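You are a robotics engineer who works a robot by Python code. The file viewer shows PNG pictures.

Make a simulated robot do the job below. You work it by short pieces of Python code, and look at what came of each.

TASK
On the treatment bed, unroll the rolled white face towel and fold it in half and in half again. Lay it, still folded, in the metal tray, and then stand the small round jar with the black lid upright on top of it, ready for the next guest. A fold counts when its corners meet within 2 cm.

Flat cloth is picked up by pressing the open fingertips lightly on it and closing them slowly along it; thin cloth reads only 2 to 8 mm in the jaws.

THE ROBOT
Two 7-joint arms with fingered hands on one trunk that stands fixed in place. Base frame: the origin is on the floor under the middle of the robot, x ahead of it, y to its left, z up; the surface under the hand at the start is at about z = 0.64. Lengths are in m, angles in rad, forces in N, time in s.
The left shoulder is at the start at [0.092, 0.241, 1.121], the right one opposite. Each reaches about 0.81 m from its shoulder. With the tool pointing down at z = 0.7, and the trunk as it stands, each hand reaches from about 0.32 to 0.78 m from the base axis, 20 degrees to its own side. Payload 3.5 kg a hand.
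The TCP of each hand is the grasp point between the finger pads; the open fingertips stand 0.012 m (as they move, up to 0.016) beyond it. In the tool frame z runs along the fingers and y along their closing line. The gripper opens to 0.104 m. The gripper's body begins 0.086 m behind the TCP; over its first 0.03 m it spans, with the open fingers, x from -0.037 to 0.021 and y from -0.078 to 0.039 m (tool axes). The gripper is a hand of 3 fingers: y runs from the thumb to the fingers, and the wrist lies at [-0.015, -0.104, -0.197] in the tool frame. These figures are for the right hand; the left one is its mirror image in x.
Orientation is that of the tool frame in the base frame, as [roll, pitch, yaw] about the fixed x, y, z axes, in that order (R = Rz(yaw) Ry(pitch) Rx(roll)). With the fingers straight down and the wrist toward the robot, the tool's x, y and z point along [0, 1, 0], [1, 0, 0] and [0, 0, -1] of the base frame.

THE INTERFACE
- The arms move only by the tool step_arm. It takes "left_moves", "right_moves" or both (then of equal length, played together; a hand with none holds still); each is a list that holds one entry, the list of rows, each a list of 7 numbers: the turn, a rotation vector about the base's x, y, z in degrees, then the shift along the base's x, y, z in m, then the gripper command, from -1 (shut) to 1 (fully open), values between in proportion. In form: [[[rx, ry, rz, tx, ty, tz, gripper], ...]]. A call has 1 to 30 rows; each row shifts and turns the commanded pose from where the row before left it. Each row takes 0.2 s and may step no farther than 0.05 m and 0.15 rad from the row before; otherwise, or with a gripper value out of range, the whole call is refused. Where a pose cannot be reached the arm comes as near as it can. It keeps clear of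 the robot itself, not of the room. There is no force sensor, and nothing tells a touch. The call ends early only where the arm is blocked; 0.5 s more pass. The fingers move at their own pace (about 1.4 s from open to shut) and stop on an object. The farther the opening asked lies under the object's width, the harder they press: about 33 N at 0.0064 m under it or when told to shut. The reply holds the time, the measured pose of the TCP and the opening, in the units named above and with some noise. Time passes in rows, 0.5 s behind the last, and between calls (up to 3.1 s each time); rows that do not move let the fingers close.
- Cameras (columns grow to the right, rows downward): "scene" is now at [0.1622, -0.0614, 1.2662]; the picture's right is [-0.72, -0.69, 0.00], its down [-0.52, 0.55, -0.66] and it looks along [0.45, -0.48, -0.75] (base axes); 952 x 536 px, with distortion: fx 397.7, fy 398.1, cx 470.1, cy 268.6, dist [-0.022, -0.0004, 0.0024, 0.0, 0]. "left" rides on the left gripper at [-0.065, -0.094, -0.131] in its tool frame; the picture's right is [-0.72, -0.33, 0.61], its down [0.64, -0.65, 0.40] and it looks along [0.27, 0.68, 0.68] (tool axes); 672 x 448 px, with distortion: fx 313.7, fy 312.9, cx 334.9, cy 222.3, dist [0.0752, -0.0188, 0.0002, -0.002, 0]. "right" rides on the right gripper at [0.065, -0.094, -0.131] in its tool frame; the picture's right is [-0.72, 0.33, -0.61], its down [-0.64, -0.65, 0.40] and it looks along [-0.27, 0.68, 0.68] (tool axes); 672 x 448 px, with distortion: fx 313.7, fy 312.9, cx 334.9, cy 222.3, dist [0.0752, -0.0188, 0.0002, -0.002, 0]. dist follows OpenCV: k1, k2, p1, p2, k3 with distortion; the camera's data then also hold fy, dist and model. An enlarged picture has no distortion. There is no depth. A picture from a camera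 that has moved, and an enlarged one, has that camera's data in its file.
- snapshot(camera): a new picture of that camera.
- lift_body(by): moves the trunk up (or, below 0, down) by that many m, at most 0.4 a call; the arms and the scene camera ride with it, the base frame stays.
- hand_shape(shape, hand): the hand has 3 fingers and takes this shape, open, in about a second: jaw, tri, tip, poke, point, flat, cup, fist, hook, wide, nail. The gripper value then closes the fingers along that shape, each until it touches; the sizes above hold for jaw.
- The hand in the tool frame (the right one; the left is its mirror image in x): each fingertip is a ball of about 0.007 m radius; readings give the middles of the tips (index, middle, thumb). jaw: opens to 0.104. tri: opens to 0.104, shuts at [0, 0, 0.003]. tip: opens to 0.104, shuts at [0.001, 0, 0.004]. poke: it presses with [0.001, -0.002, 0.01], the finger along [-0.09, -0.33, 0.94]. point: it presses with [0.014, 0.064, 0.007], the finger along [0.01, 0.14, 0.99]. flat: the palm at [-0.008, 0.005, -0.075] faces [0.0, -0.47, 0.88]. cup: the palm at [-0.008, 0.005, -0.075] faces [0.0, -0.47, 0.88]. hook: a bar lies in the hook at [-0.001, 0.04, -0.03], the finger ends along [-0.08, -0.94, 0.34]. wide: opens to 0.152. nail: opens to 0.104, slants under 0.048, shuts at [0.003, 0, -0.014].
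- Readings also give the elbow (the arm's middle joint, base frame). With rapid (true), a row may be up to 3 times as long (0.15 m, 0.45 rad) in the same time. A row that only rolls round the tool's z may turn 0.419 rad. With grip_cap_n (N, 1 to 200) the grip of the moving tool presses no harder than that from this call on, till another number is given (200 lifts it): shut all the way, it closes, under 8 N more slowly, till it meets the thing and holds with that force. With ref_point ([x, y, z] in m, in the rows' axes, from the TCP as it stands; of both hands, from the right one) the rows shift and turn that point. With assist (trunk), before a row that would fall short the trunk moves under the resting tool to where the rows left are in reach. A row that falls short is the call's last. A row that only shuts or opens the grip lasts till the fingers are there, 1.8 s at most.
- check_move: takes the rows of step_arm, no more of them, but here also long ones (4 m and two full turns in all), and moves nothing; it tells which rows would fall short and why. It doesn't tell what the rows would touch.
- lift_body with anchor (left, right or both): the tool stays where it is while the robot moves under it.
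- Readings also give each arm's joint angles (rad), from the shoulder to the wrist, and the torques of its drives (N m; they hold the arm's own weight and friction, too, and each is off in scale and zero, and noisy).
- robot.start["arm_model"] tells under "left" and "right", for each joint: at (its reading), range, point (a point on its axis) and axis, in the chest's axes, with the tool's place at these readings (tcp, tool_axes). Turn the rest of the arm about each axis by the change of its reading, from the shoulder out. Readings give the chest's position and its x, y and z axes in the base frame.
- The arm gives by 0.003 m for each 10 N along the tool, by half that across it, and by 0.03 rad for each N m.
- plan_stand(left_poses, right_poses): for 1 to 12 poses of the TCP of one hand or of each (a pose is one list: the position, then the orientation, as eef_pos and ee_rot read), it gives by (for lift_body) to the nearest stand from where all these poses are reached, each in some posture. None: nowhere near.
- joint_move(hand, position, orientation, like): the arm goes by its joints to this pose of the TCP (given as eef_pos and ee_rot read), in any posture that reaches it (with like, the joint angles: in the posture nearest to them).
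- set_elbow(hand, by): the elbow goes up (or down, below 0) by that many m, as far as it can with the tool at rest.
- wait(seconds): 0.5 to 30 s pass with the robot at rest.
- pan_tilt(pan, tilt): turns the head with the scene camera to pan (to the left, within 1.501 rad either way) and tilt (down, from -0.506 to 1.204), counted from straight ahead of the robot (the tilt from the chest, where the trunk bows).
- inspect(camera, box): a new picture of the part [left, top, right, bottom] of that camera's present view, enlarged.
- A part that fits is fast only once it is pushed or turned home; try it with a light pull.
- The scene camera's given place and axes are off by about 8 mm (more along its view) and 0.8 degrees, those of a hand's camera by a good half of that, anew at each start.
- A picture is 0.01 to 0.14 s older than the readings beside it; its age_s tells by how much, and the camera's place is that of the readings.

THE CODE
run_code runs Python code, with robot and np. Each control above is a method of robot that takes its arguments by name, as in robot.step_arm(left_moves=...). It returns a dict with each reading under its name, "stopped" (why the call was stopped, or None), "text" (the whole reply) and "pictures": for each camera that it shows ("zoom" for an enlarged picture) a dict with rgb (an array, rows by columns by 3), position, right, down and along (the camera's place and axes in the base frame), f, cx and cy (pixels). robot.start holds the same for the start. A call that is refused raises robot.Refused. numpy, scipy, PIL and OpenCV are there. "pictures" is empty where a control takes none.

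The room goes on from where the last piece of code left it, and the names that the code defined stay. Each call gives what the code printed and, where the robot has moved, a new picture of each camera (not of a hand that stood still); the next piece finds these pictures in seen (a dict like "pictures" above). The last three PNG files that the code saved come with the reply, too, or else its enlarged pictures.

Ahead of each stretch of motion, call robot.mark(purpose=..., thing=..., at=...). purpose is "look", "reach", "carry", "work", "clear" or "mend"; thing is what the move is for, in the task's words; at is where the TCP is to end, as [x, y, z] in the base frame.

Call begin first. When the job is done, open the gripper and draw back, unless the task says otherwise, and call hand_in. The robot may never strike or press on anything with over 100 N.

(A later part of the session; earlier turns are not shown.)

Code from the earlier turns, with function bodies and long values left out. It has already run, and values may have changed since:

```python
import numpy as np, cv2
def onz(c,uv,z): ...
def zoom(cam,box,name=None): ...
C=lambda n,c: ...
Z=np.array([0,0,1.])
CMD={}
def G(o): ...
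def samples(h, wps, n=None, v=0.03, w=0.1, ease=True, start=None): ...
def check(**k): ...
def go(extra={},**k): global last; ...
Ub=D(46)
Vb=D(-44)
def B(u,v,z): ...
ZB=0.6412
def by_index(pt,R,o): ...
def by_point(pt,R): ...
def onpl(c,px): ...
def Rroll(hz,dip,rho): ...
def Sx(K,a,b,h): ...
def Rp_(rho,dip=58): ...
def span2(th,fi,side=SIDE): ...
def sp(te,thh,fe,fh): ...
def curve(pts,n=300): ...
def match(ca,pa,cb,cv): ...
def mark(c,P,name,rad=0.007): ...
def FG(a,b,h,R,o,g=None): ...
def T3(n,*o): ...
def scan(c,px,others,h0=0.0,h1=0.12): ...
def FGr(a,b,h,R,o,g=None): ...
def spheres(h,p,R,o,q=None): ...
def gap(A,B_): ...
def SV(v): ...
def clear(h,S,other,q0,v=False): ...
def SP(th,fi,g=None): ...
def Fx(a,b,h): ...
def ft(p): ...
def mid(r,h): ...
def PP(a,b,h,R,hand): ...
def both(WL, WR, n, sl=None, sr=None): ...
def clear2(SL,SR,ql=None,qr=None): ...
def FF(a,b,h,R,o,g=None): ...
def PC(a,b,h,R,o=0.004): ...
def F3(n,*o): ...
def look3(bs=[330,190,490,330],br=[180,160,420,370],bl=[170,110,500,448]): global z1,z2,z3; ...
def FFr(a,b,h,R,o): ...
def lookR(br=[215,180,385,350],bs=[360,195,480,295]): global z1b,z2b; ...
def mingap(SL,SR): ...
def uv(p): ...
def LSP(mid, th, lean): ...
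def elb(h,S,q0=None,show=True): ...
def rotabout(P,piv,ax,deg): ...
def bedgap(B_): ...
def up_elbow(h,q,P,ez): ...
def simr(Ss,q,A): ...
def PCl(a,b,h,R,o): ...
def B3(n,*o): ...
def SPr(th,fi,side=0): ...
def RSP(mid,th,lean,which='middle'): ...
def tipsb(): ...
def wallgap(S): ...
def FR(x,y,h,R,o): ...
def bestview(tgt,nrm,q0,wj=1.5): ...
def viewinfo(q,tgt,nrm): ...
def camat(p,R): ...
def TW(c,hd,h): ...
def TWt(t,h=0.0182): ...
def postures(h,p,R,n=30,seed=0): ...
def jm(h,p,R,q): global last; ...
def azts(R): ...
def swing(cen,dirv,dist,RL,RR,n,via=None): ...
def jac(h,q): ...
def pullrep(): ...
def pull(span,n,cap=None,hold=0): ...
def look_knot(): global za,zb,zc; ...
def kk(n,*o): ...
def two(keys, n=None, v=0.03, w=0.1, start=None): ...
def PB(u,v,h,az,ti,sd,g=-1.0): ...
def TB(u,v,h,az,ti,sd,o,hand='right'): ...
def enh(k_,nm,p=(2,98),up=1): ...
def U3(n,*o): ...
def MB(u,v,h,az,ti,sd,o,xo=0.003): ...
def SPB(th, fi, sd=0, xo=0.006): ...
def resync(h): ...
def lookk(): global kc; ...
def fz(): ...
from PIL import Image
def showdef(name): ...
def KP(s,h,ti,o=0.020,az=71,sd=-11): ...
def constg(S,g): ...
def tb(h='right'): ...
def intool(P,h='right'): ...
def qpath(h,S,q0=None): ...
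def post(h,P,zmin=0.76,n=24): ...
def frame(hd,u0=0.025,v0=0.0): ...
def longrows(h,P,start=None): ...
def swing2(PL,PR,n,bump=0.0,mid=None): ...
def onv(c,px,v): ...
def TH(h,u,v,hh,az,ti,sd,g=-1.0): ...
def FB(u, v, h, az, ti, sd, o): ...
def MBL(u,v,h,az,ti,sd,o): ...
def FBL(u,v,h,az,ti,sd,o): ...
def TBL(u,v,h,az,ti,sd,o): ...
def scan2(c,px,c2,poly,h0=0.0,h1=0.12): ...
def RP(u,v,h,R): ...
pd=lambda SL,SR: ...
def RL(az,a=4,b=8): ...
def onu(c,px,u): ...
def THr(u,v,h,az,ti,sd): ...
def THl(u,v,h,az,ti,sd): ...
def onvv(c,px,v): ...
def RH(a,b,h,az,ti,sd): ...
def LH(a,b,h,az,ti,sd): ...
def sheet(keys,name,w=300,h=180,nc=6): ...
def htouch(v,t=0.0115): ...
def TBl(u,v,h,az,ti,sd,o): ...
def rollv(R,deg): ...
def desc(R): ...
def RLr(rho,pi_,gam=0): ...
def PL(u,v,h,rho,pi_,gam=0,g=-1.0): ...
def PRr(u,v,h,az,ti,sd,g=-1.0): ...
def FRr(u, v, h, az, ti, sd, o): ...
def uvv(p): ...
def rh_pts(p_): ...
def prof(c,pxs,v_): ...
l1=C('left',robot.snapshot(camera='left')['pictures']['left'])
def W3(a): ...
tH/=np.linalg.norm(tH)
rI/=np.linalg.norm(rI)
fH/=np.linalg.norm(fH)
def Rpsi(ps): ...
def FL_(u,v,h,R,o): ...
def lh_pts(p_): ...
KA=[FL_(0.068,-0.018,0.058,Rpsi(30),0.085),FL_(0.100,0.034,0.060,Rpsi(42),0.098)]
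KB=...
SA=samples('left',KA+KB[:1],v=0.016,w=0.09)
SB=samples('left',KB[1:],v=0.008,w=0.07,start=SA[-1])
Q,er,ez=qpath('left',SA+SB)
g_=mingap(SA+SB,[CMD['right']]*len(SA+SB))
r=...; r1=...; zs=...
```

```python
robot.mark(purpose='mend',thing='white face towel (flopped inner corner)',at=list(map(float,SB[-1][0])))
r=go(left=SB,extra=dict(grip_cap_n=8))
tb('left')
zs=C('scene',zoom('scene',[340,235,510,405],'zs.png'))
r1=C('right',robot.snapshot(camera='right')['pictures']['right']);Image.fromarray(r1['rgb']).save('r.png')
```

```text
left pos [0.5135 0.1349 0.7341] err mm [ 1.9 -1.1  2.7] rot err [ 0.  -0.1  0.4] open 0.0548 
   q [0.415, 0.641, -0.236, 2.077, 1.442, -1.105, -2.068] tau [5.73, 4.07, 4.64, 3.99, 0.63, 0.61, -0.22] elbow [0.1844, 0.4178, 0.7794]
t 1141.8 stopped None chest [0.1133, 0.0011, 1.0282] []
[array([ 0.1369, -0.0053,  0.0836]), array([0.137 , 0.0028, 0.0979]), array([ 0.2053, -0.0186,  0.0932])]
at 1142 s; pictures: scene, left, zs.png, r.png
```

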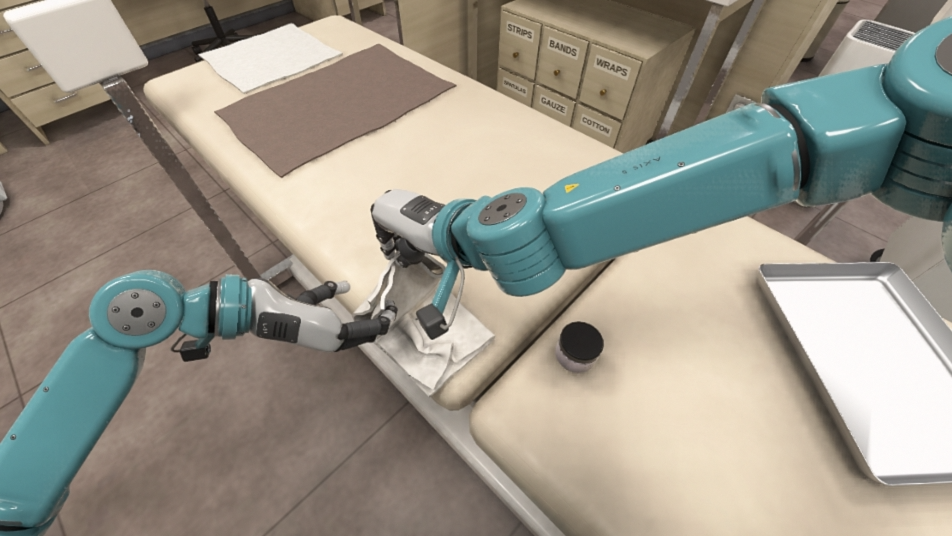

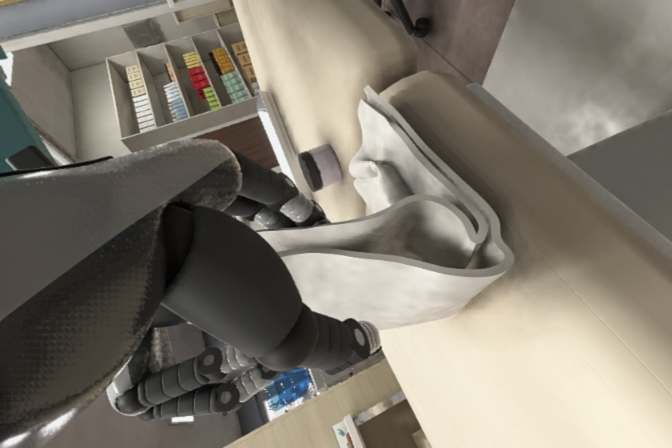

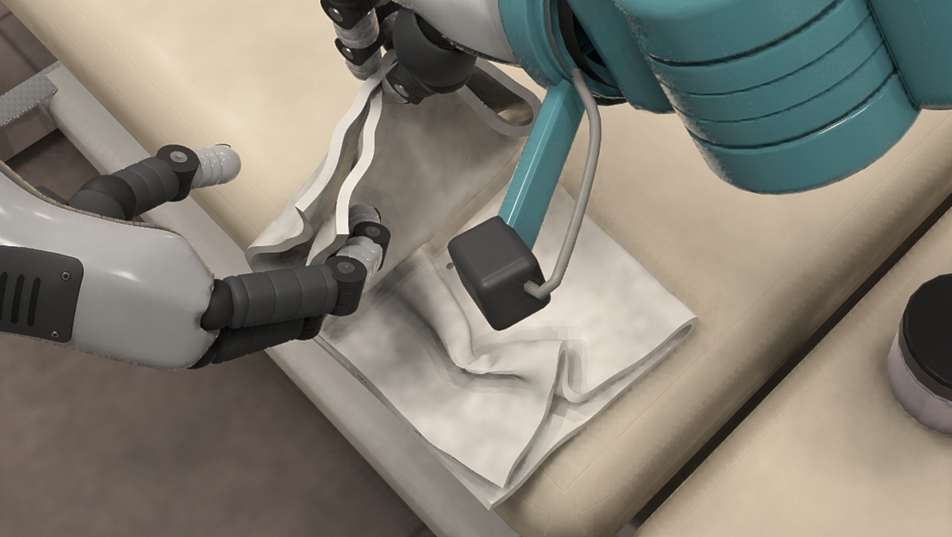

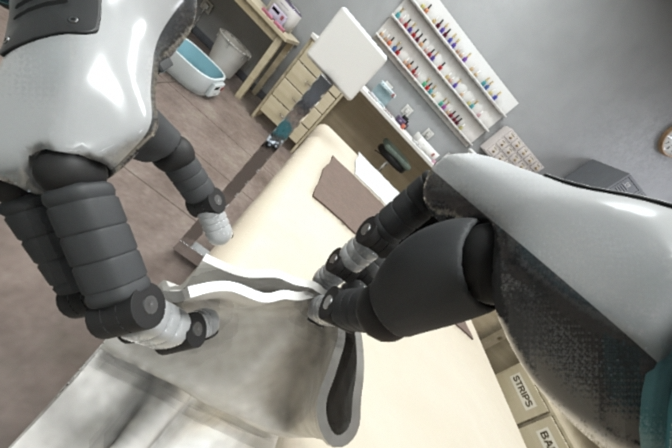

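```python
KL=[FL_(0.119,-0.003,0.077,RLr(110,23,5),0.047),FL_(0.094,-0.005,0.054,RLr(126,18,0),0.04)]
KR=[THr(0.121,0.047,0.115,46,32,0),THr(0.087,0.047,0.087,46,38,0)]
SL=samples('left',KL,n=11);SR=samples('right',KR,n=11)
r=check(left=SL,right=SR);print(qpath('left',SL)[0][-1].round(2));g_=mingap(SL,SR)
for i_ in range(11): print(uv(SL[i_][0]).round(3),uv(SR[i_][0]).round(3))
if 'every row' in r['text'] and g_>0.012:
    robot.mark(purpose='work',thing='white face towel (true up the second fold)',at=list(map(float,SR[-1][0])))
    r=go(left=SL,right=SR,extra=dict(grip_cap_n=8))
    tb('left');tb('right')
    zs=C('scene',zoom('scene',[340,235,510,405],'zs.png'))
```

```text
every row is in reach
left fingertips at the last pose, as now bent (base frame): [[0.465, 0.075, 0.686], [0.46, 0.064, 0.699], [0.511, 0.103, 0.73]]
right fingertips at the last pose, as now bent (base frame): [[0.5, 0.046, 0.738], [0.513, 0.034, 0.737], [0.497, 0.033, 0.727]]
[ 0.46  0.65 -0.43  2.1   1.32 -1.16 -2.68]
gap 0.040 jar 0.102
[ 0.169 -0.015  0.09 ] [0.165 0.047 0.139]
[ 0.167 -0.013  0.09 ] [0.16  0.047 0.138]
[ 0.163 -0.011  0.089] [0.152 0.047 0.136]
[ 0.158 -0.009  0.088] [0.144 0.047 0.133]
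[ 0.153 -0.008  0.087] [0.136 0.047 0.129]
[ 0.148 -0.006  0.086] [0.128 0.046 0.125]
[ 0.142 -0.005  0.083] [0.12  0.046 0.12 ]
[ 0.135 -0.004  0.079] [0.111 0.046 0.114]
[ 0.126 -0.004  0.074] [0.103 0.046 0.107]
[ 0.12  -0.004  0.07 ] [0.097 0.046 0.101]
[ 0.117 -0.005  0.068] [0.094 0.047 0.099]
left pos [0.4845 0.0896 0.7116] err mm [ 1.3 -0.9  2. ] rot err [-0.1 -0.  -0.2] open 0.0404 
   q [0.469, 0.653, -0.438, 2.096, 1.332, -1.154, -2.679] tau [6.73, 3.43, 4.44, 3.98, 0.55, 0.55, -0.27] elbow [0.1912, 0.4148, 0.7815]
right pos [0.5024 0.0392 0.7387] err mm [-1.4  0.8 -1.2] rot err [-0.1 -0.  -0.3] open 0.0 
   q [1.653, 0.534, -2.056, 2.135, -0.476, -0.911, 1.841] tau [11.41, -0.38, 5.69, 1.95, -0.58, -0.19, 0.04] elbow [0.3948, -0.3693, 0.9465]
t 1144.5 stopped None chest [0.113, 0.0011, 1.0288] []
[array([ 0.0989, -0.0055,  0.0492]), array([ 0.0884, -0.0016,  0.0615]), array([0.1406, 0.005 , 0.0856])]
[array([0.0976, 0.0381, 0.0948]), array([0.0978, 0.0558, 0.0945]), array([0.0866, 0.0454, 0.0858])]
at 1145 s; pictures: scene, right, left, zs.png
```

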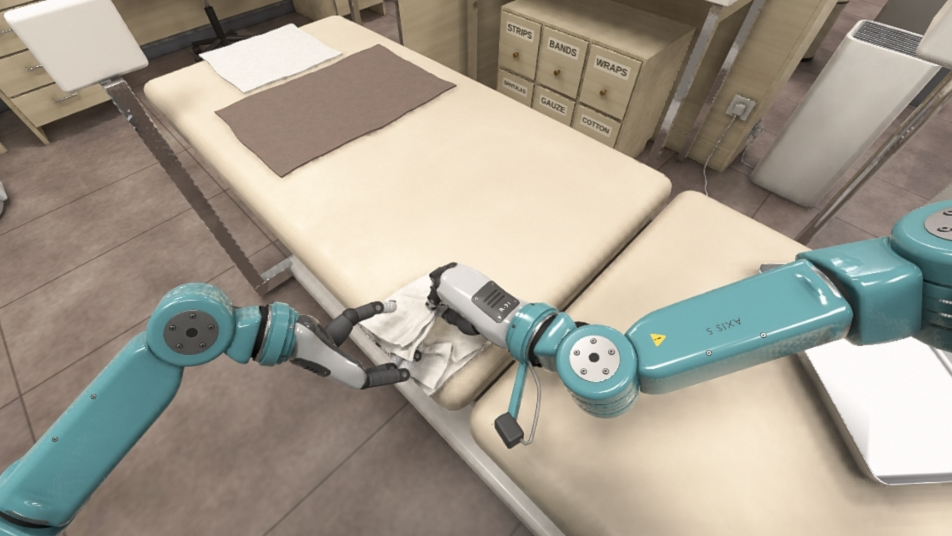

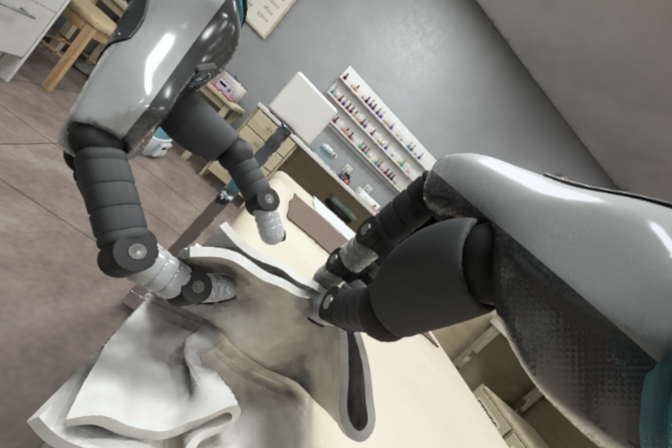

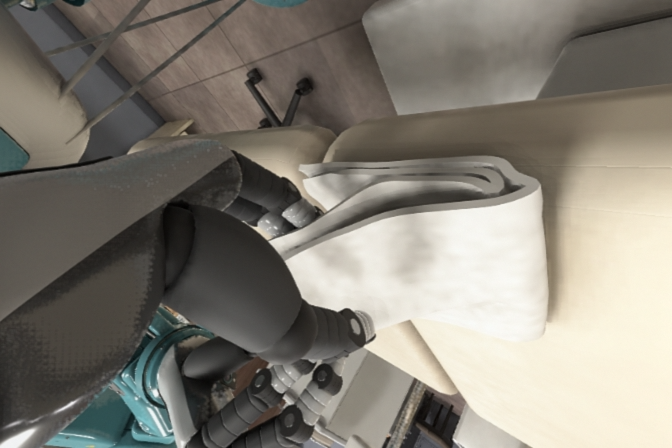

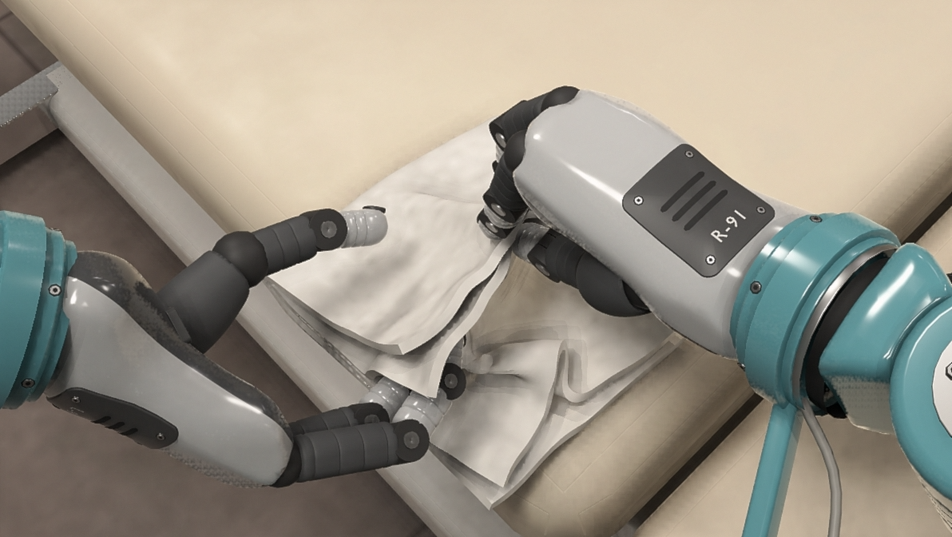

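```python
zl=C('left',zoom('left',[260,110,570,316],'zl.png'))
zr=C('right',zoom('right',[130,210,400,448],'zr.png'))
```

```text
at 1145 s; pictures: zl.png, zr.png
```

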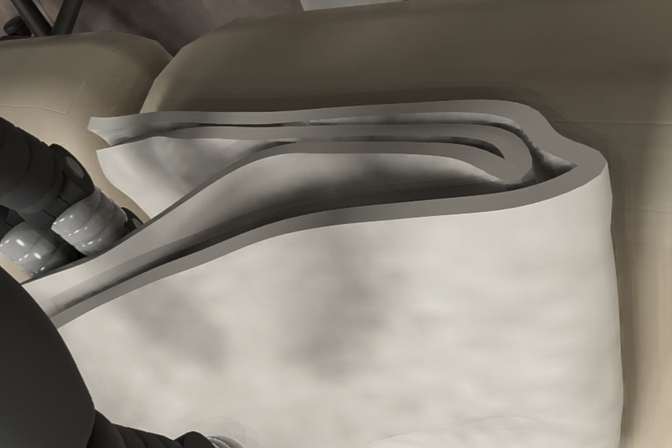

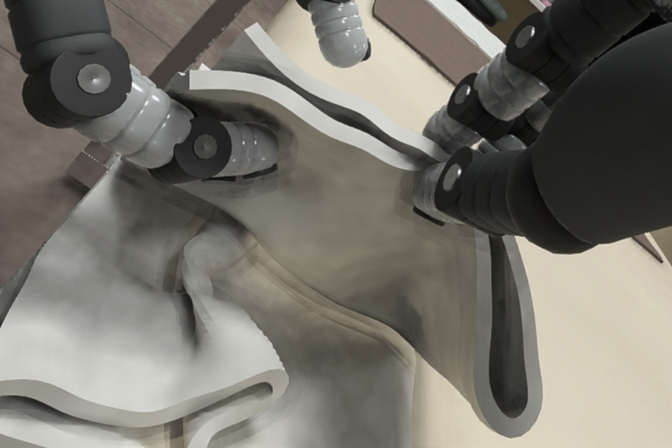

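```python
prof(zl,[(92,125),(200,118),(350,113),(450,106),(510,108),(535,122),(555,145),(590,155),(598,170),(570,188),(500,202),(400,210),(300,224),(200,258),(130,285),(60,322)],-0.0235)
prof(zl,[(98,150),(200,133),(300,131),(400,130),(470,130),(505,138),(522,158),(520,178),(503,176),(480,157),(440,148),(380,147),(300,148),(260,152),(200,190),(130,238),(60,272),(22,285)],-0.020)
U3('K3',(zs,(436,396)),(zr,(190,80)));U3('K1',(zs,(398,352)),(zr,(250,27)))
print('K2',uv(onz(zs,(492,505),ZB+0.0065)).round(4),'K4',uv(onz(zs,(504,486),ZB+0.0112)).round(4))
```

```text
[[0.044, 0.008], [0.092, 0.003], [0.141, 0.0], [0.165, -0.003], [0.178, -0.002], [0.184, 0.002], [0.19, 0.008], [0.197, 0.011], [0.199, 0.014], [0.196, 0.019], [0.186, 0.024], [0.168, 0.029], [0.147, 0.036], [0.127, 0.051], [0.113, 0.063], [0.1, 0.078]] 0.2829
[[0.052, 0.016], [0.092, 0.006], [0.126, 0.003], [0.154, 0.002], [0.17, 0.001], [0.178, 0.003], [0.184, 0.009], [0.185, 0.014], [0.182, 0.014], [0.175, 0.009], [0.166, 0.007], [0.152, 0.008], [0.13, 0.01], [0.119, 0.012], [0.108, 0.027], [0.096, 0.047], [0.08, 0.063], [0.07, 0.07]] 0.2876
K3 [ 0.066  -0.0231  0.079 ] [0.0006, 0.0006]
K1 [ 0.0861 -0.0221  0.0892] [0.0007, 0.0007]
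K2 [ 0.0429 -0.0228  0.0065] K4 [ 0.0437 -0.0147  0.0112]
at 1145 s; pictures: none, as the robot has not moved
```

```python
KL=[FL_(0.074,-0.011,0.041,RLr(130,16,0),0.04),FL_(0.066,-0.035,0.036,RLr(128,15,0),0.04),FL_(0.070,-0.070,0.040,RLr(118,15,0),0.036)]
KR=[THr(0.071,0.0475,0.063,46,42,0),THr(0.0635,0.048,0.046,46,45,0),THr(0.061,0.048,0.037,46,46,0)]
SL=samples('left',KL[:1],n=5,ease=False)+samples('left',KL[1:],n=8,start=KL[0],ease=False)
SR=samples('right',KR[:1],n=5,ease=False)+samples('right',KR[1:],n=8,start=KR[0],ease=False)
r=check(left=SL,right=SR);print(qpath('left',SL)[0][-1].round(2));g_=mingap(SL,SR)
if 'every row' in r['text'] and g_>0.012:
    robot.mark(purpose='work',thing='white face towel (true up the second fold)',at=list(map(float,SR[-1][0])))
    r=go(left=SL,right=SR,extra=dict(grip_cap_n=8))
    tb('left');tb('right')
    zs=C('scene',zoom('scene',[350,265,510,415],'zs.png'))
    zl=C('left',zoom('left',[335,200,665,440],'zl.png'))
    zr=C('right',zoom('right',[130,180,430,400],'zr.png'))
```

```text
every row is in reach
left fingertips at the last pose, as now bent (base frame): [[0.404, 0.104, 0.674], [0.401, 0.095, 0.689], [0.441, 0.132, 0.705]]
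right fingertips at the last pose, as now bent (base frame): [[0.482, 0.025, 0.689], [0.495, 0.013, 0.688], [0.48, 0.013, 0.677]]
[ 0.11  0.78 -0.29  2.19  1.52 -0.97 -2.87]
gap 0.039 jar 0.057
left pos [0.4202 0.1177 0.6933] err mm [ 1.8 -2.   1.9] rot err [0.3 0.2 0. ] open 0.0349 
   q [0.12, 0.789, -0.29, 2.197, 1.518, -0.97, -2.845] tau [3.12, 5.3, 4.34, 4.22, 0.63, 0.51, -0.33] elbow [0.1136, 0.4495, 0.8048]
right pos [0.4837 0.0177 0.6902] err mm [-1.6 -0.  -0.6] rot err [-0.   0.1 -0.3] open 0.0 
   q [1.412, 0.602, -2.079, 2.023, -0.953, -0.927, 2.033] tau [10.15, -0.33, 4.92, 3.08, -0.55, -0.41, 0.03] elbow [0.3602, -0.386, 0.8895]
t 1147.5 stopped None chest [0.113, 0.0011, 1.0288] []
[array([ 0.0736, -0.0692,  0.0352]), array([ 0.0658, -0.0652,  0.0491]), array([ 0.1157, -0.0628,  0.0632])]
[array([0.0695, 0.0396, 0.0469]), array([0.0697, 0.0573, 0.0466]), array([0.0598, 0.047 , 0.0372])]
at 1148 s; pictures: scene, right, left, zs.png, zl.png, zr.png
```

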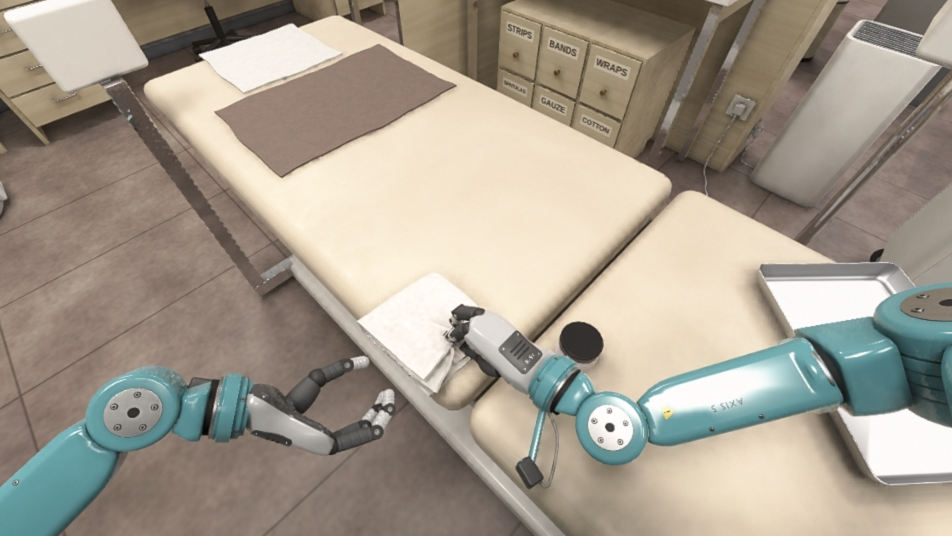

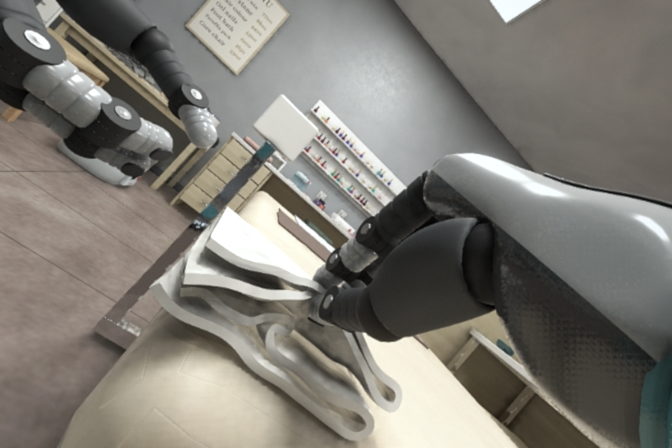

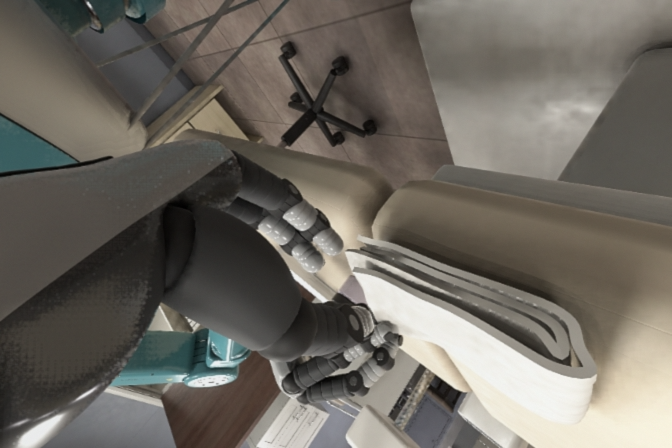

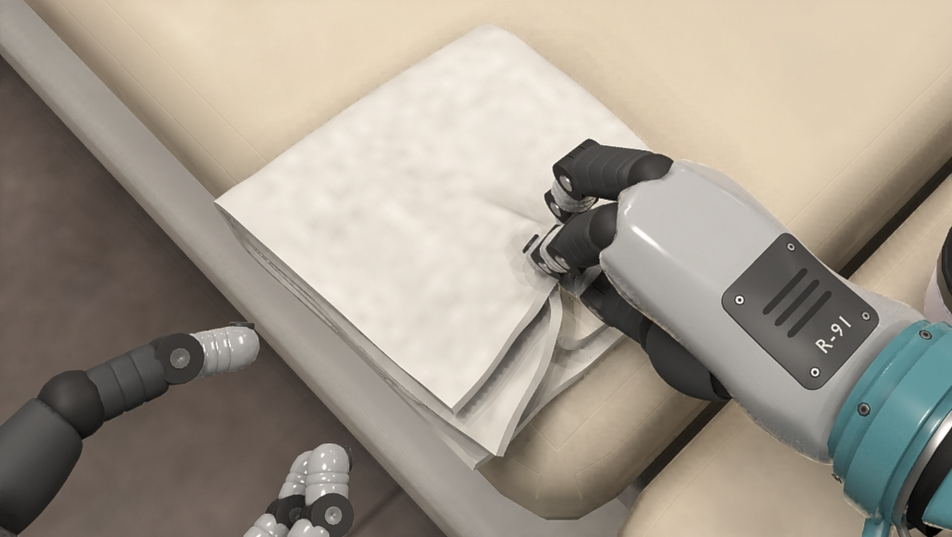

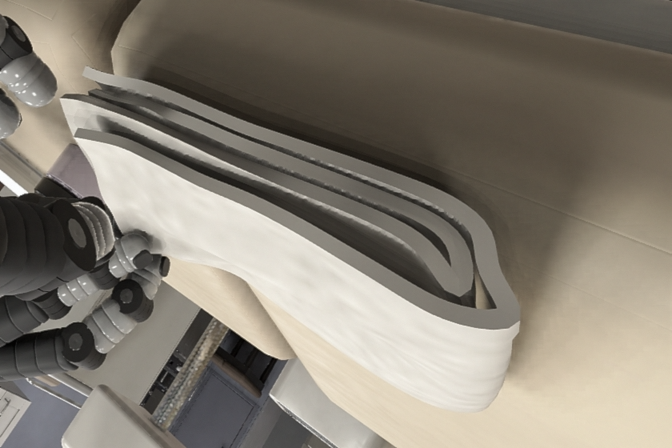

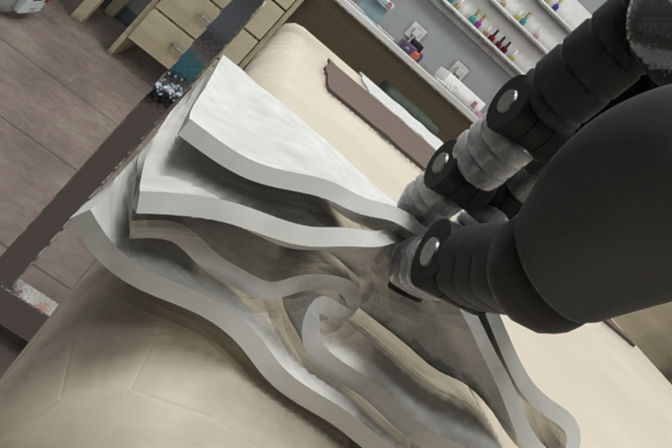

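```python
def corners(o):
    P={k:U3(k,*v) for k,v in o.items()}
    ks=list(P)
    for i in range(len(ks)):
        for j in range(i+1,len(ks)):
            d=P[ks[i]]-P[ks[j]];print(ks[i],ks[j],'plan %.4f  3d %.4f'%(np.hypot(d[0],d[1]),np.linalg.norm(d)))
    return P
P_=corners(dict(K1=((zs,(455,412)),(zr,(185,130)),(zl,(77,133))),K3=((zs,(501,456)),(zr,(137,203)),(zl,(63,97))),K2=((zs,(474,469)),(zr,(83,214)),(zl,(86,72))),K4=((zr,(130,230)),(zl,(91,94)))))
U3('near crease top',(zs,(214,203)),(zl,(517,322)))
```

```text
K1 [ 0.0551 -0.0195  0.0304] [0.0001, 0.0006, 0.0007]
K3 [ 0.0347 -0.0173  0.0191] [0.0005, 0.0005, 0.0008]
K2 [ 0.0426 -0.0242  0.0071] [0.0004, 0.0011, 0.0008]
K4 [ 0.0431 -0.0144  0.0107] [0.0, 0.0]
K1 K3 plan 0.0205  3d 0.0234
K1 K2 plan 0.0133  3d 0.0269
K1 K4 plan 0.0130  3d 0.0236
K3 K2 plan 0.0105  3d 0.0160
K3 K4 plan 0.0089  3d 0.0123
K2 K4 plan 0.0098  3d 0.0105
near crease top [ 0.196  -0.0251  0.0194] [0.0001, 0.0001]
at 1148 s; pictures: none, as the robot has not moved
```

```python
SR=samples('right',[THr(0.0535,0.049,0.036,46,47,0)],n=5)
robot.mark(purpose='work',thing='white face towel (true up the second fold)',at=list(map(float,SR[-1][0])))
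r=go(right=SR,extra=dict(grip_cap_n=8))
tb('right')
zs=C('scene',zoom('scene',[350,265,510,415],'zs.png'))
zl=C('left',zoom('left',[335,200,665,440],'zl.png'))
zr=C('right',zoom('right',[130,180,430,400],'zr.png'))
```

```text
right pos [0.4803 0.0109 0.6896] err mm [-0.3 -0.7  0.5] rot err [ 0.3 -0.2 -0.3] open 0.0 
   q [1.389, 0.625, -2.08, 2.026, -1.018, -0.934, 2.059] tau [9.3, 0.32, 4.93, 2.73, -0.67, -0.44, 0.11] elbow [0.3521, -0.3976, 0.8898]
t 1148.8 stopped None chest [0.113, 0.001, 1.0288] []
[array([0.0623, 0.0419, 0.0464]), array([0.0625, 0.0596, 0.0461]), array([0.0529, 0.0492, 0.0365])]
at 1149 s; pictures: scene, right, zs.png, zl.png, zr.png
```

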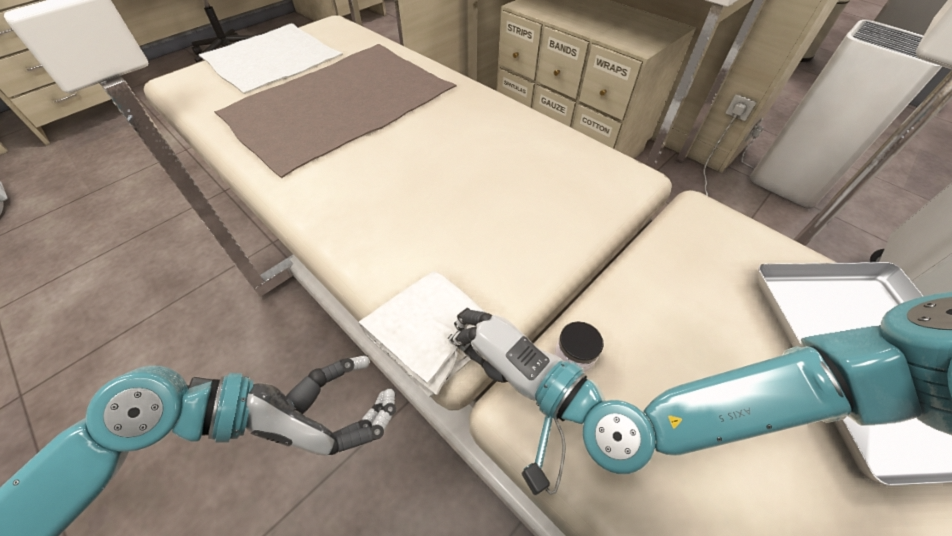

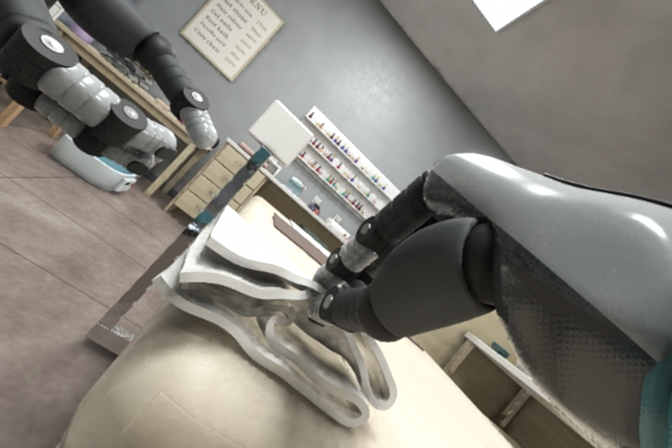

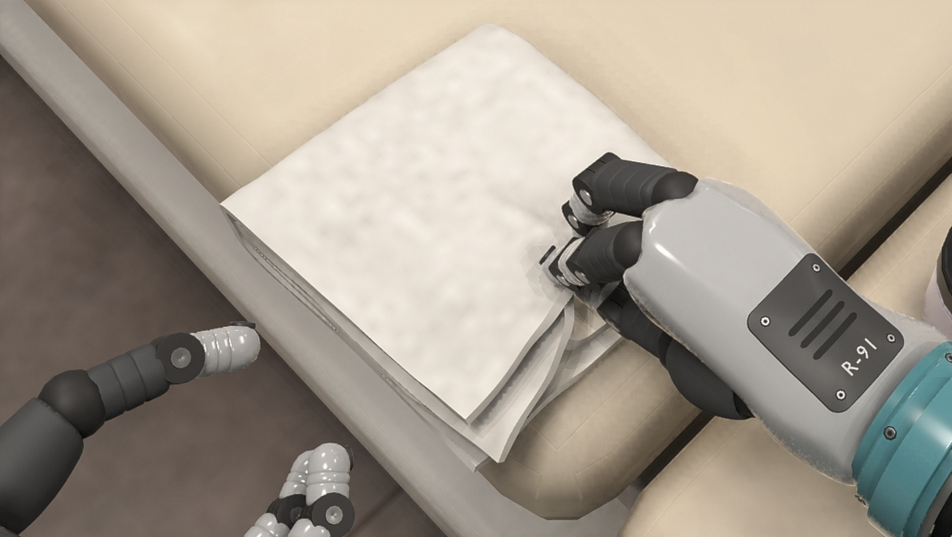

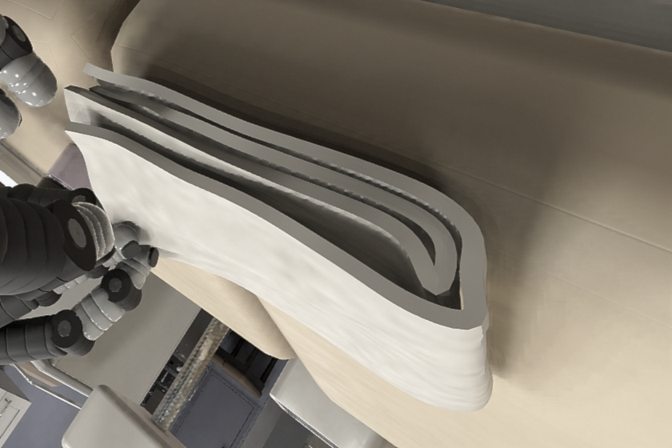

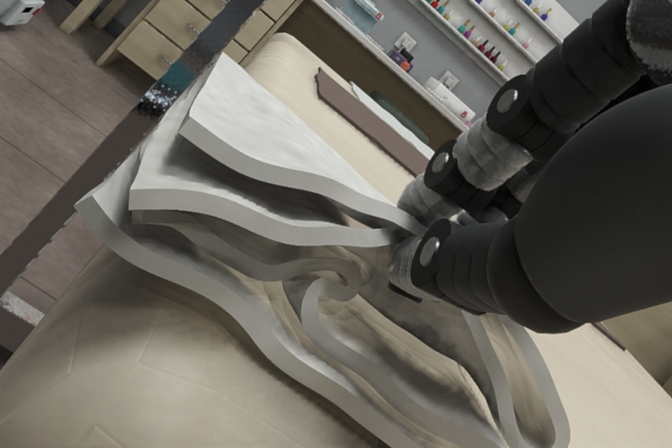

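```python
P_=corners(dict(K1=((zs,(468,421)),(zr,(186,126)),(zl,(68,127))),K3=((zs,(499,462)),(zr,(130,200)),(zl,(67,90))),K2=((zs,(474,469)),(zr,(83,204)),(zl,(86,70))),K4=((zr,(133,218)),(zl,(91,91)))))
zs2=C('scene',zoom('scene',[420,320,490,385],'zs2.png'))
zr2=C('right',zoom('right',[250,240,410,400],'zr2.png'))
```

```text
K1 [ 0.0489 -0.0184  0.0297] [0.0005, 0.0005, 0.0008]
K3 [ 0.0344 -0.0174  0.0148] [0.0007, 0.0008, 0.0006]
K2 [ 0.0421 -0.0239  0.0054] [0.0007, 0.0008, 0.0006]
K4 [ 0.0412 -0.0134  0.0091] [0.0001, 0.0001]
K1 K3 plan 0.0145  3d 0.0208
K1 K2 plan 0.0087  3d 0.0259
K1 K4 plan 0.0091  3d 0.0226
K3 K2 plan 0.0100  3d 0.0138
K3 K4 plan 0.0080  3d 0.0098
K2 K4 plan 0.0106  3d 0.0112
at 1149 s; pictures: zs2.png, zr2.png
```

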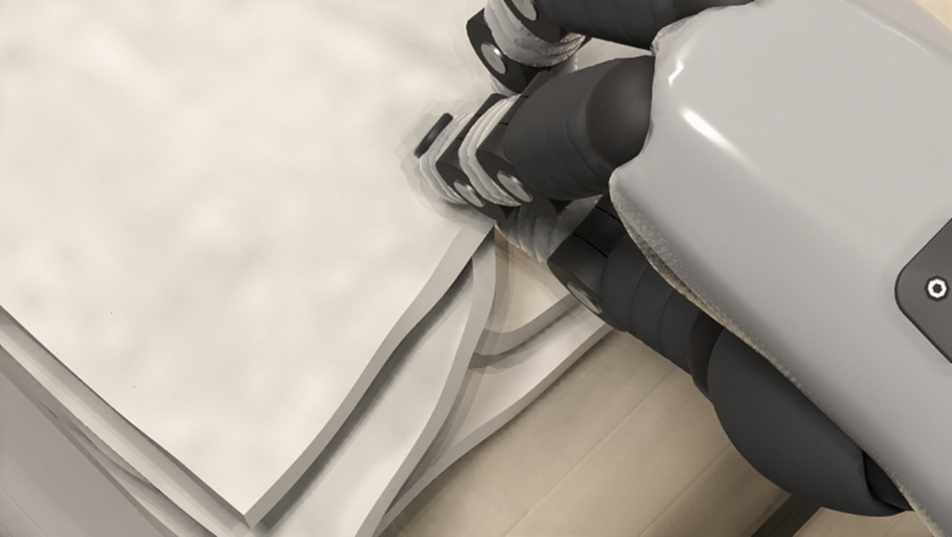

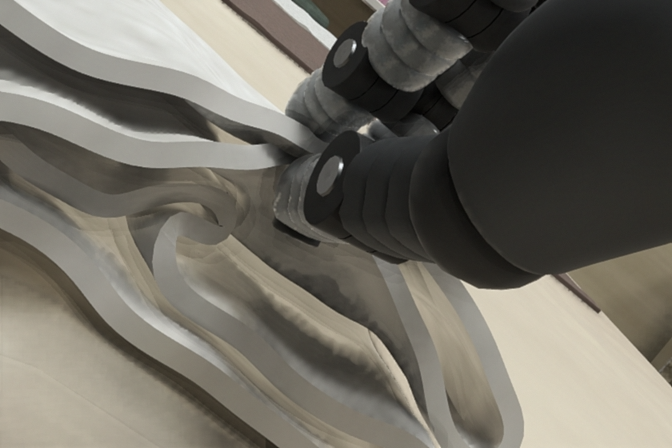

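```python
S1R=samples('right',[TB(0.053,0.049,0.0355,46,47,0,0.022)],n=3,ease=False)
S2R=samples('right',[TB(0.030,0.047,0.034,45,47,0,0.028),TB(0.006,0.030,0.036,40,48,2,0.04),TB(0.000,-0.025,0.030,30,51,5,0.052)],n=11,start=S1R[-1])
SR=S1R+[S1R[-1]]+S2R
S3R=samples('right',[TB(0.035,-0.048,0.002,24,54,6,0.06),TB(0.064,-0.042,-0.012,22,55,6,0.06),TB(0.068,-0.031,-0.013,22,55,6,0.06)],n=10,start=SR[-1])
S4R=samples('right',[TB(0.068,-0.017,0.002,22,55,6,0.055),TB(0.066,0.0,0.0085,22,55,6,0.05)],n=8,start=S3R[-1])
r=check(right=SR+S3R+S4R);Q,er,ez=qpath('right',SR+S3R+S4R);print(er,ez,Q[[len(SR)-1,len(SR+S3R)-1,-1]].round(2));g_=mingap([CMD['left']]*len(SR+S3R+S4R),SR+S3R+S4R)
print(rh_pts(S3R[-1])[[0,2,5,9,10,12,15,19,20,22,25,29,34,37,38]].round(3))
```

```text
every row is in reach
right fingertips at the last pose, as now bent (base frame): [[0.466, 0.064, 0.677], [0.474, 0.048, 0.675], [0.461, 0.055, 0.665]]
4.033251610648578e-07 0.7829665617253622 [[ 1.11  0.5  -2.07  2.15 -1.08 -1.37  1.82]
 [ 1.02  0.25 -1.97  1.77 -1.09 -1.4   1.92]
 [ 1.08  0.34 -1.96  1.86 -1.06 -1.38  1.92]]
gap 0.022 jar 0.055
[[ 0.11  -0.019  0.047  0.007]
 [ 0.102 -0.02   0.068  0.009]
 [ 0.091 -0.026  0.091  0.009]
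 [ 0.034 -0.045  0.094  0.012]
 [ 0.104 -0.003  0.046  0.007]
 [ 0.097 -0.004  0.067  0.009]
 [ 0.082 -0.002  0.089  0.009]
 [ 0.026 -0.021  0.093  0.012]
 [ 0.068 -0.031 -0.013  0.007]
 [ 0.045 -0.039 -0.012  0.01 ]
 [ 0.018 -0.048 -0.005  0.013]
 [-0.012 -0.055  0.047  0.018]
 [-0.055 -0.056  0.057  0.03 ]
 [-0.129 -0.08   0.045  0.04 ]
 [-0.046 -0.137  0.021  0.024]]
at 1149 s; pictures: scene
```

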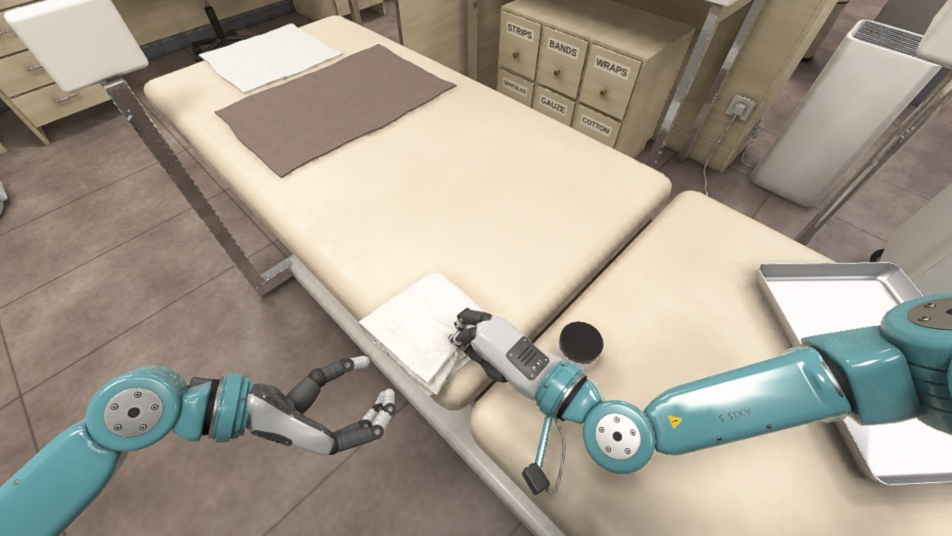

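```python
SL=samples('left',[FL_(0.088,-0.100,0.040,RLr(116,15,0),0.036)],n=len(SR))
mingap([SL[-1]]*len(S3R+S4R),S3R+S4R)
r=check(left=SL,right=SR)
if 'every row' in r['text']:
    robot.mark(purpose='clear',thing='white face towel (second fold laid)',at=list(map(float,SR[-1][0])))
    r=go(left=SL,right=SR,extra=dict(grip_cap_n=8))
    tb('left');tb('right')
    zs=C('scene',zoom('scene',[350,265,510,415],'zs.png'))
    zl=C('left',zoom('left',[335,200,635,420],'zl.png'))
    zr=C('right',zoom('right',[180,200,420,400],'zr.png'))
```

```text
gap 0.047 jar 0.112
every row is in reach
left fingertips at the last pose, as now bent (base frame): [[0.397, 0.139, 0.675], [0.395, 0.13, 0.69], [0.431, 0.165, 0.702]]
right fingertips at the last pose, as now bent (base frame): [[0.402, 0.037, 0.698], [0.412, 0.023, 0.696], [0.398, 0.027, 0.687]]
left pos [0.4112 0.1525 0.692 ] err mm [ 1.8 -1.3  1.3] rot err [ 0.   0.2 -0. ] open 0.0349 
   q [0.014, 0.853, -0.171, 2.171, 1.684, -0.977, -2.967] tau [3.29, 5.98, 4.46, 3.78, 0.76, 0.34, -0.3] elbow [0.0954, 0.4622, 0.8221]
right pos [0.4016 0.03   0.6993] err mm [-1.5  0.6  0.6] rot err [ 0.3  0.1 -0.3] open 0.0507 
   q [1.119, 0.489, -2.072, 2.154, -1.075, -1.379, 1.817] tau [7.65, 0.07, 3.49, 4.19, -0.8, -0.13, 0.02] elbow [0.3224, -0.3601, 0.8174]
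t 1152.2 stopped None chest [0.1126, -0.0006, 1.0265] []
[array([ 0.0918, -0.0997,  0.0347]), array([ 0.0845, -0.0956,  0.0488]), array([ 0.1349, -0.0937,  0.0611])]
[array([ 0.0412, -0.0204,  0.0822]), array([ 0.0375, -0.0032,  0.0803]), array([-0.0005, -0.0271,  0.0299])]
at 1152 s; pictures: scene, right, left, zs.png, zl.png, zr.png
```

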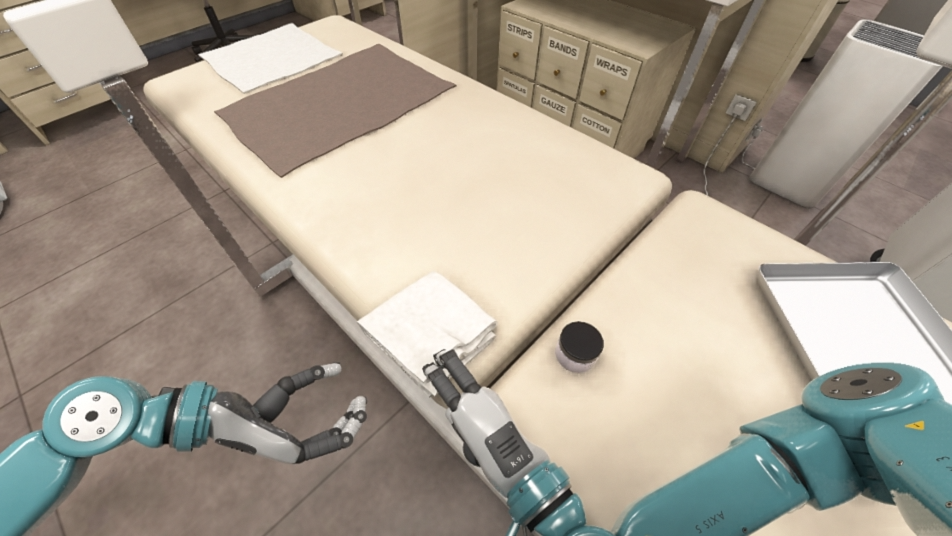

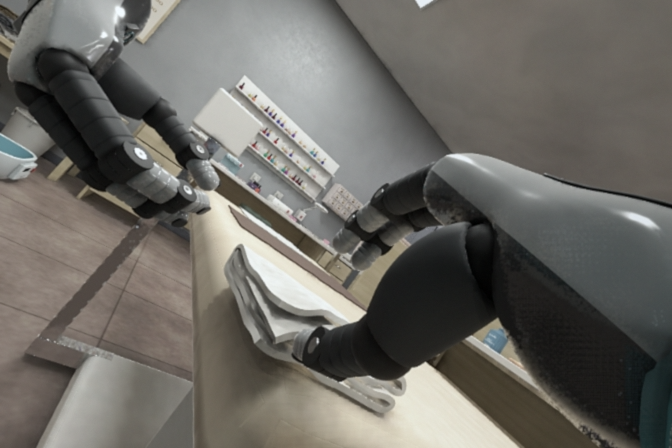

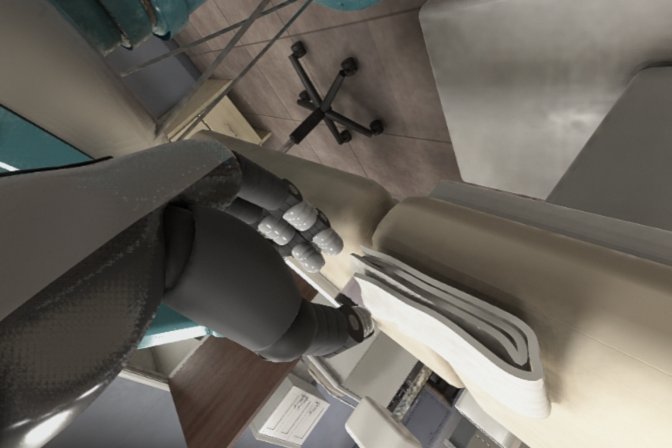

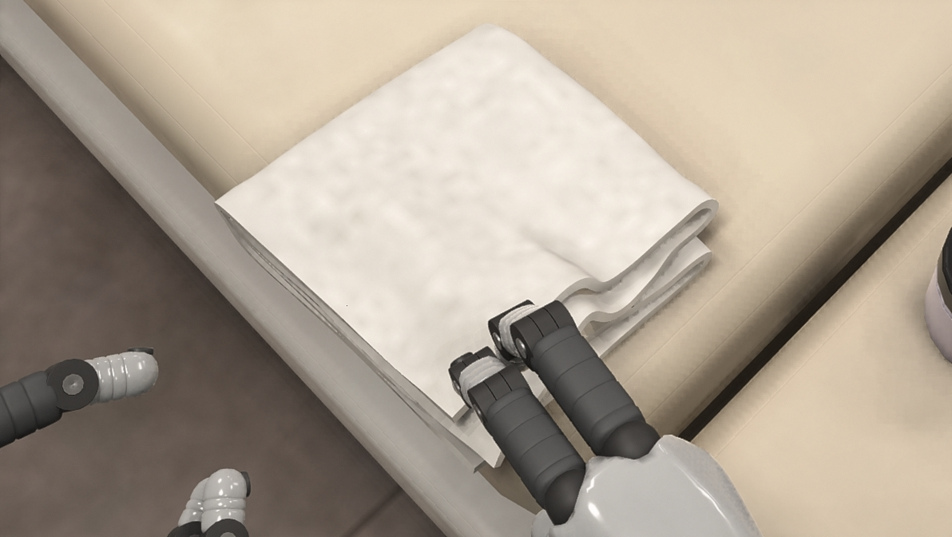

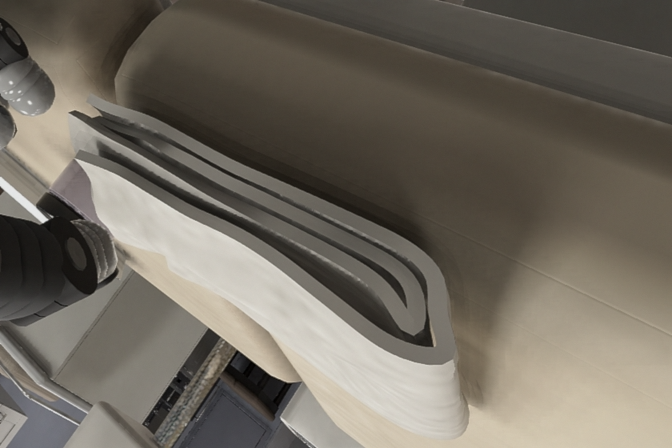

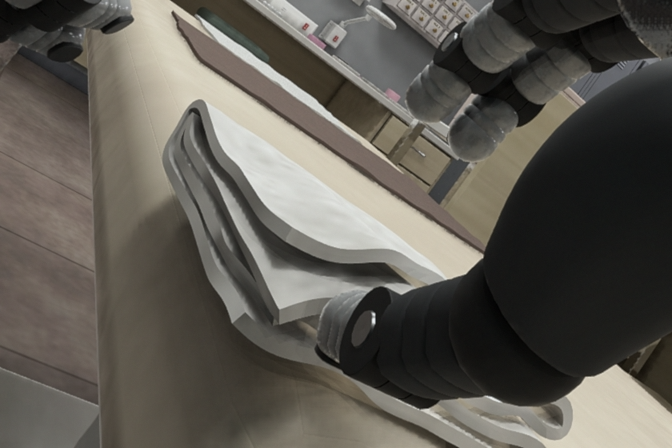

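```python
P_=corners(dict(K1=((zs,(454,417)),(zr,(290,235)),(zl,(78,154))),K3=((zs,(497,466)),(zr,(276,316)),(zl,(72,115))),K2=((zs,(474,469)),(zr,(238,320)),(zl,(91,98)))))
U3('M top',(zs,(717,205)),(zr,(570,412)));U3('M low',(zs,(710,255)),(zr,(546,443)))
U3('near crease top',(zs,(215,203)),(zl,(448,358)))
zs2=C('scene',zoom('scene',[430,305,505,370],'zs2.png'))
```

```text
K1 [ 0.0548 -0.0206  0.0274] [0.0006, 0.0007, 0.0005]
K3 [ 0.0357 -0.0192  0.0128] [0.0006, 0.0016, 0.0015]
K2 [ 0.0432 -0.0241  0.0041] [0.0003, 0.0007, 0.0006]
K1 K3 plan 0.0191  3d 0.0240
K1 K2 plan 0.0121  3d 0.0262
K3 K2 plan 0.0089  3d 0.0124
M top [0.0458 0.1124 0.0247] [0.0014, 0.0014]
M low [0.0362 0.0981 0.0144] [0.0013, 0.0013]
near crease top [ 0.1944 -0.025   0.0214] [0.0002, 0.0002]
at 1152 s; pictures: zs2.png
```

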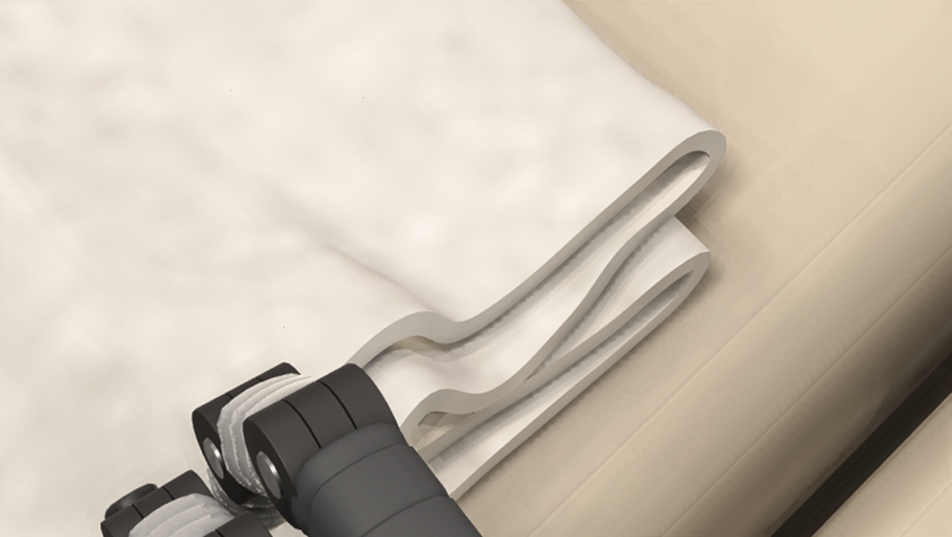

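```python
S3R=samples('right',[TB(0.035,-0.048,0.002,24,54,6,0.06),TB(0.066,-0.041,-0.012,22,55,6,0.06),TB(0.072,-0.0295,-0.0125,22,55,6,0.06),TB(0.072,-0.0165,0.002,22,55,6,0.06)],v=0.012,w=0.06)
r=check(right=S3R);print(len(S3R));g_=mingap([CMD['left']]*len(S3R),S3R)
if 'every row' in r['text'] and g_>0.015:
    robot.mark(purpose='reach',thing='white face towel (four-ply corner)',at=list(map(float,S3R[-1][0])))
    r=go(right=S3R,extra=dict(grip_cap_n=8))
    tb('right')
    zs=C('scene',zoom('scene',[350,265,510,415],'zs.png'))
    zl=C('left',zoom('left',[325,180,565,380],'zl.png'))
    zr=C('right',zoom('right',[200,200,420,400],'zr.png'))
```

```text
every row is in reach
right fingertips at the last pose, as now bent (base frame): [[0.477, 0.086, 0.7], [0.485, 0.071, 0.699], [0.444, 0.067, 0.646]]
12
gap 0.047 jar 0.112
right pos [0.4594 0.0736 0.6748] err mm [-1.3  0.6 -0.4] rot err [ 0.   0.1 -0.3] open 0.06 
   q [1.054, 0.284, -1.951, 1.82, -1.056, -1.391, 1.899] tau [8.22, -0.77, 4.44, 2.68, -0.88, -0.77, -0.03] elbow [0.3241, -0.2979, 0.7958]
t 1155.1 stopped None chest [0.1125, -0.0004, 1.0269] []
[array([ 0.1134, -0.0058,  0.0624]), array([0.1081, 0.0103, 0.0609]), array([ 0.0713, -0.0208, -0.0002])]
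at 1155 s; pictures: scene, right, zs.png, zl.png, zr.png
```

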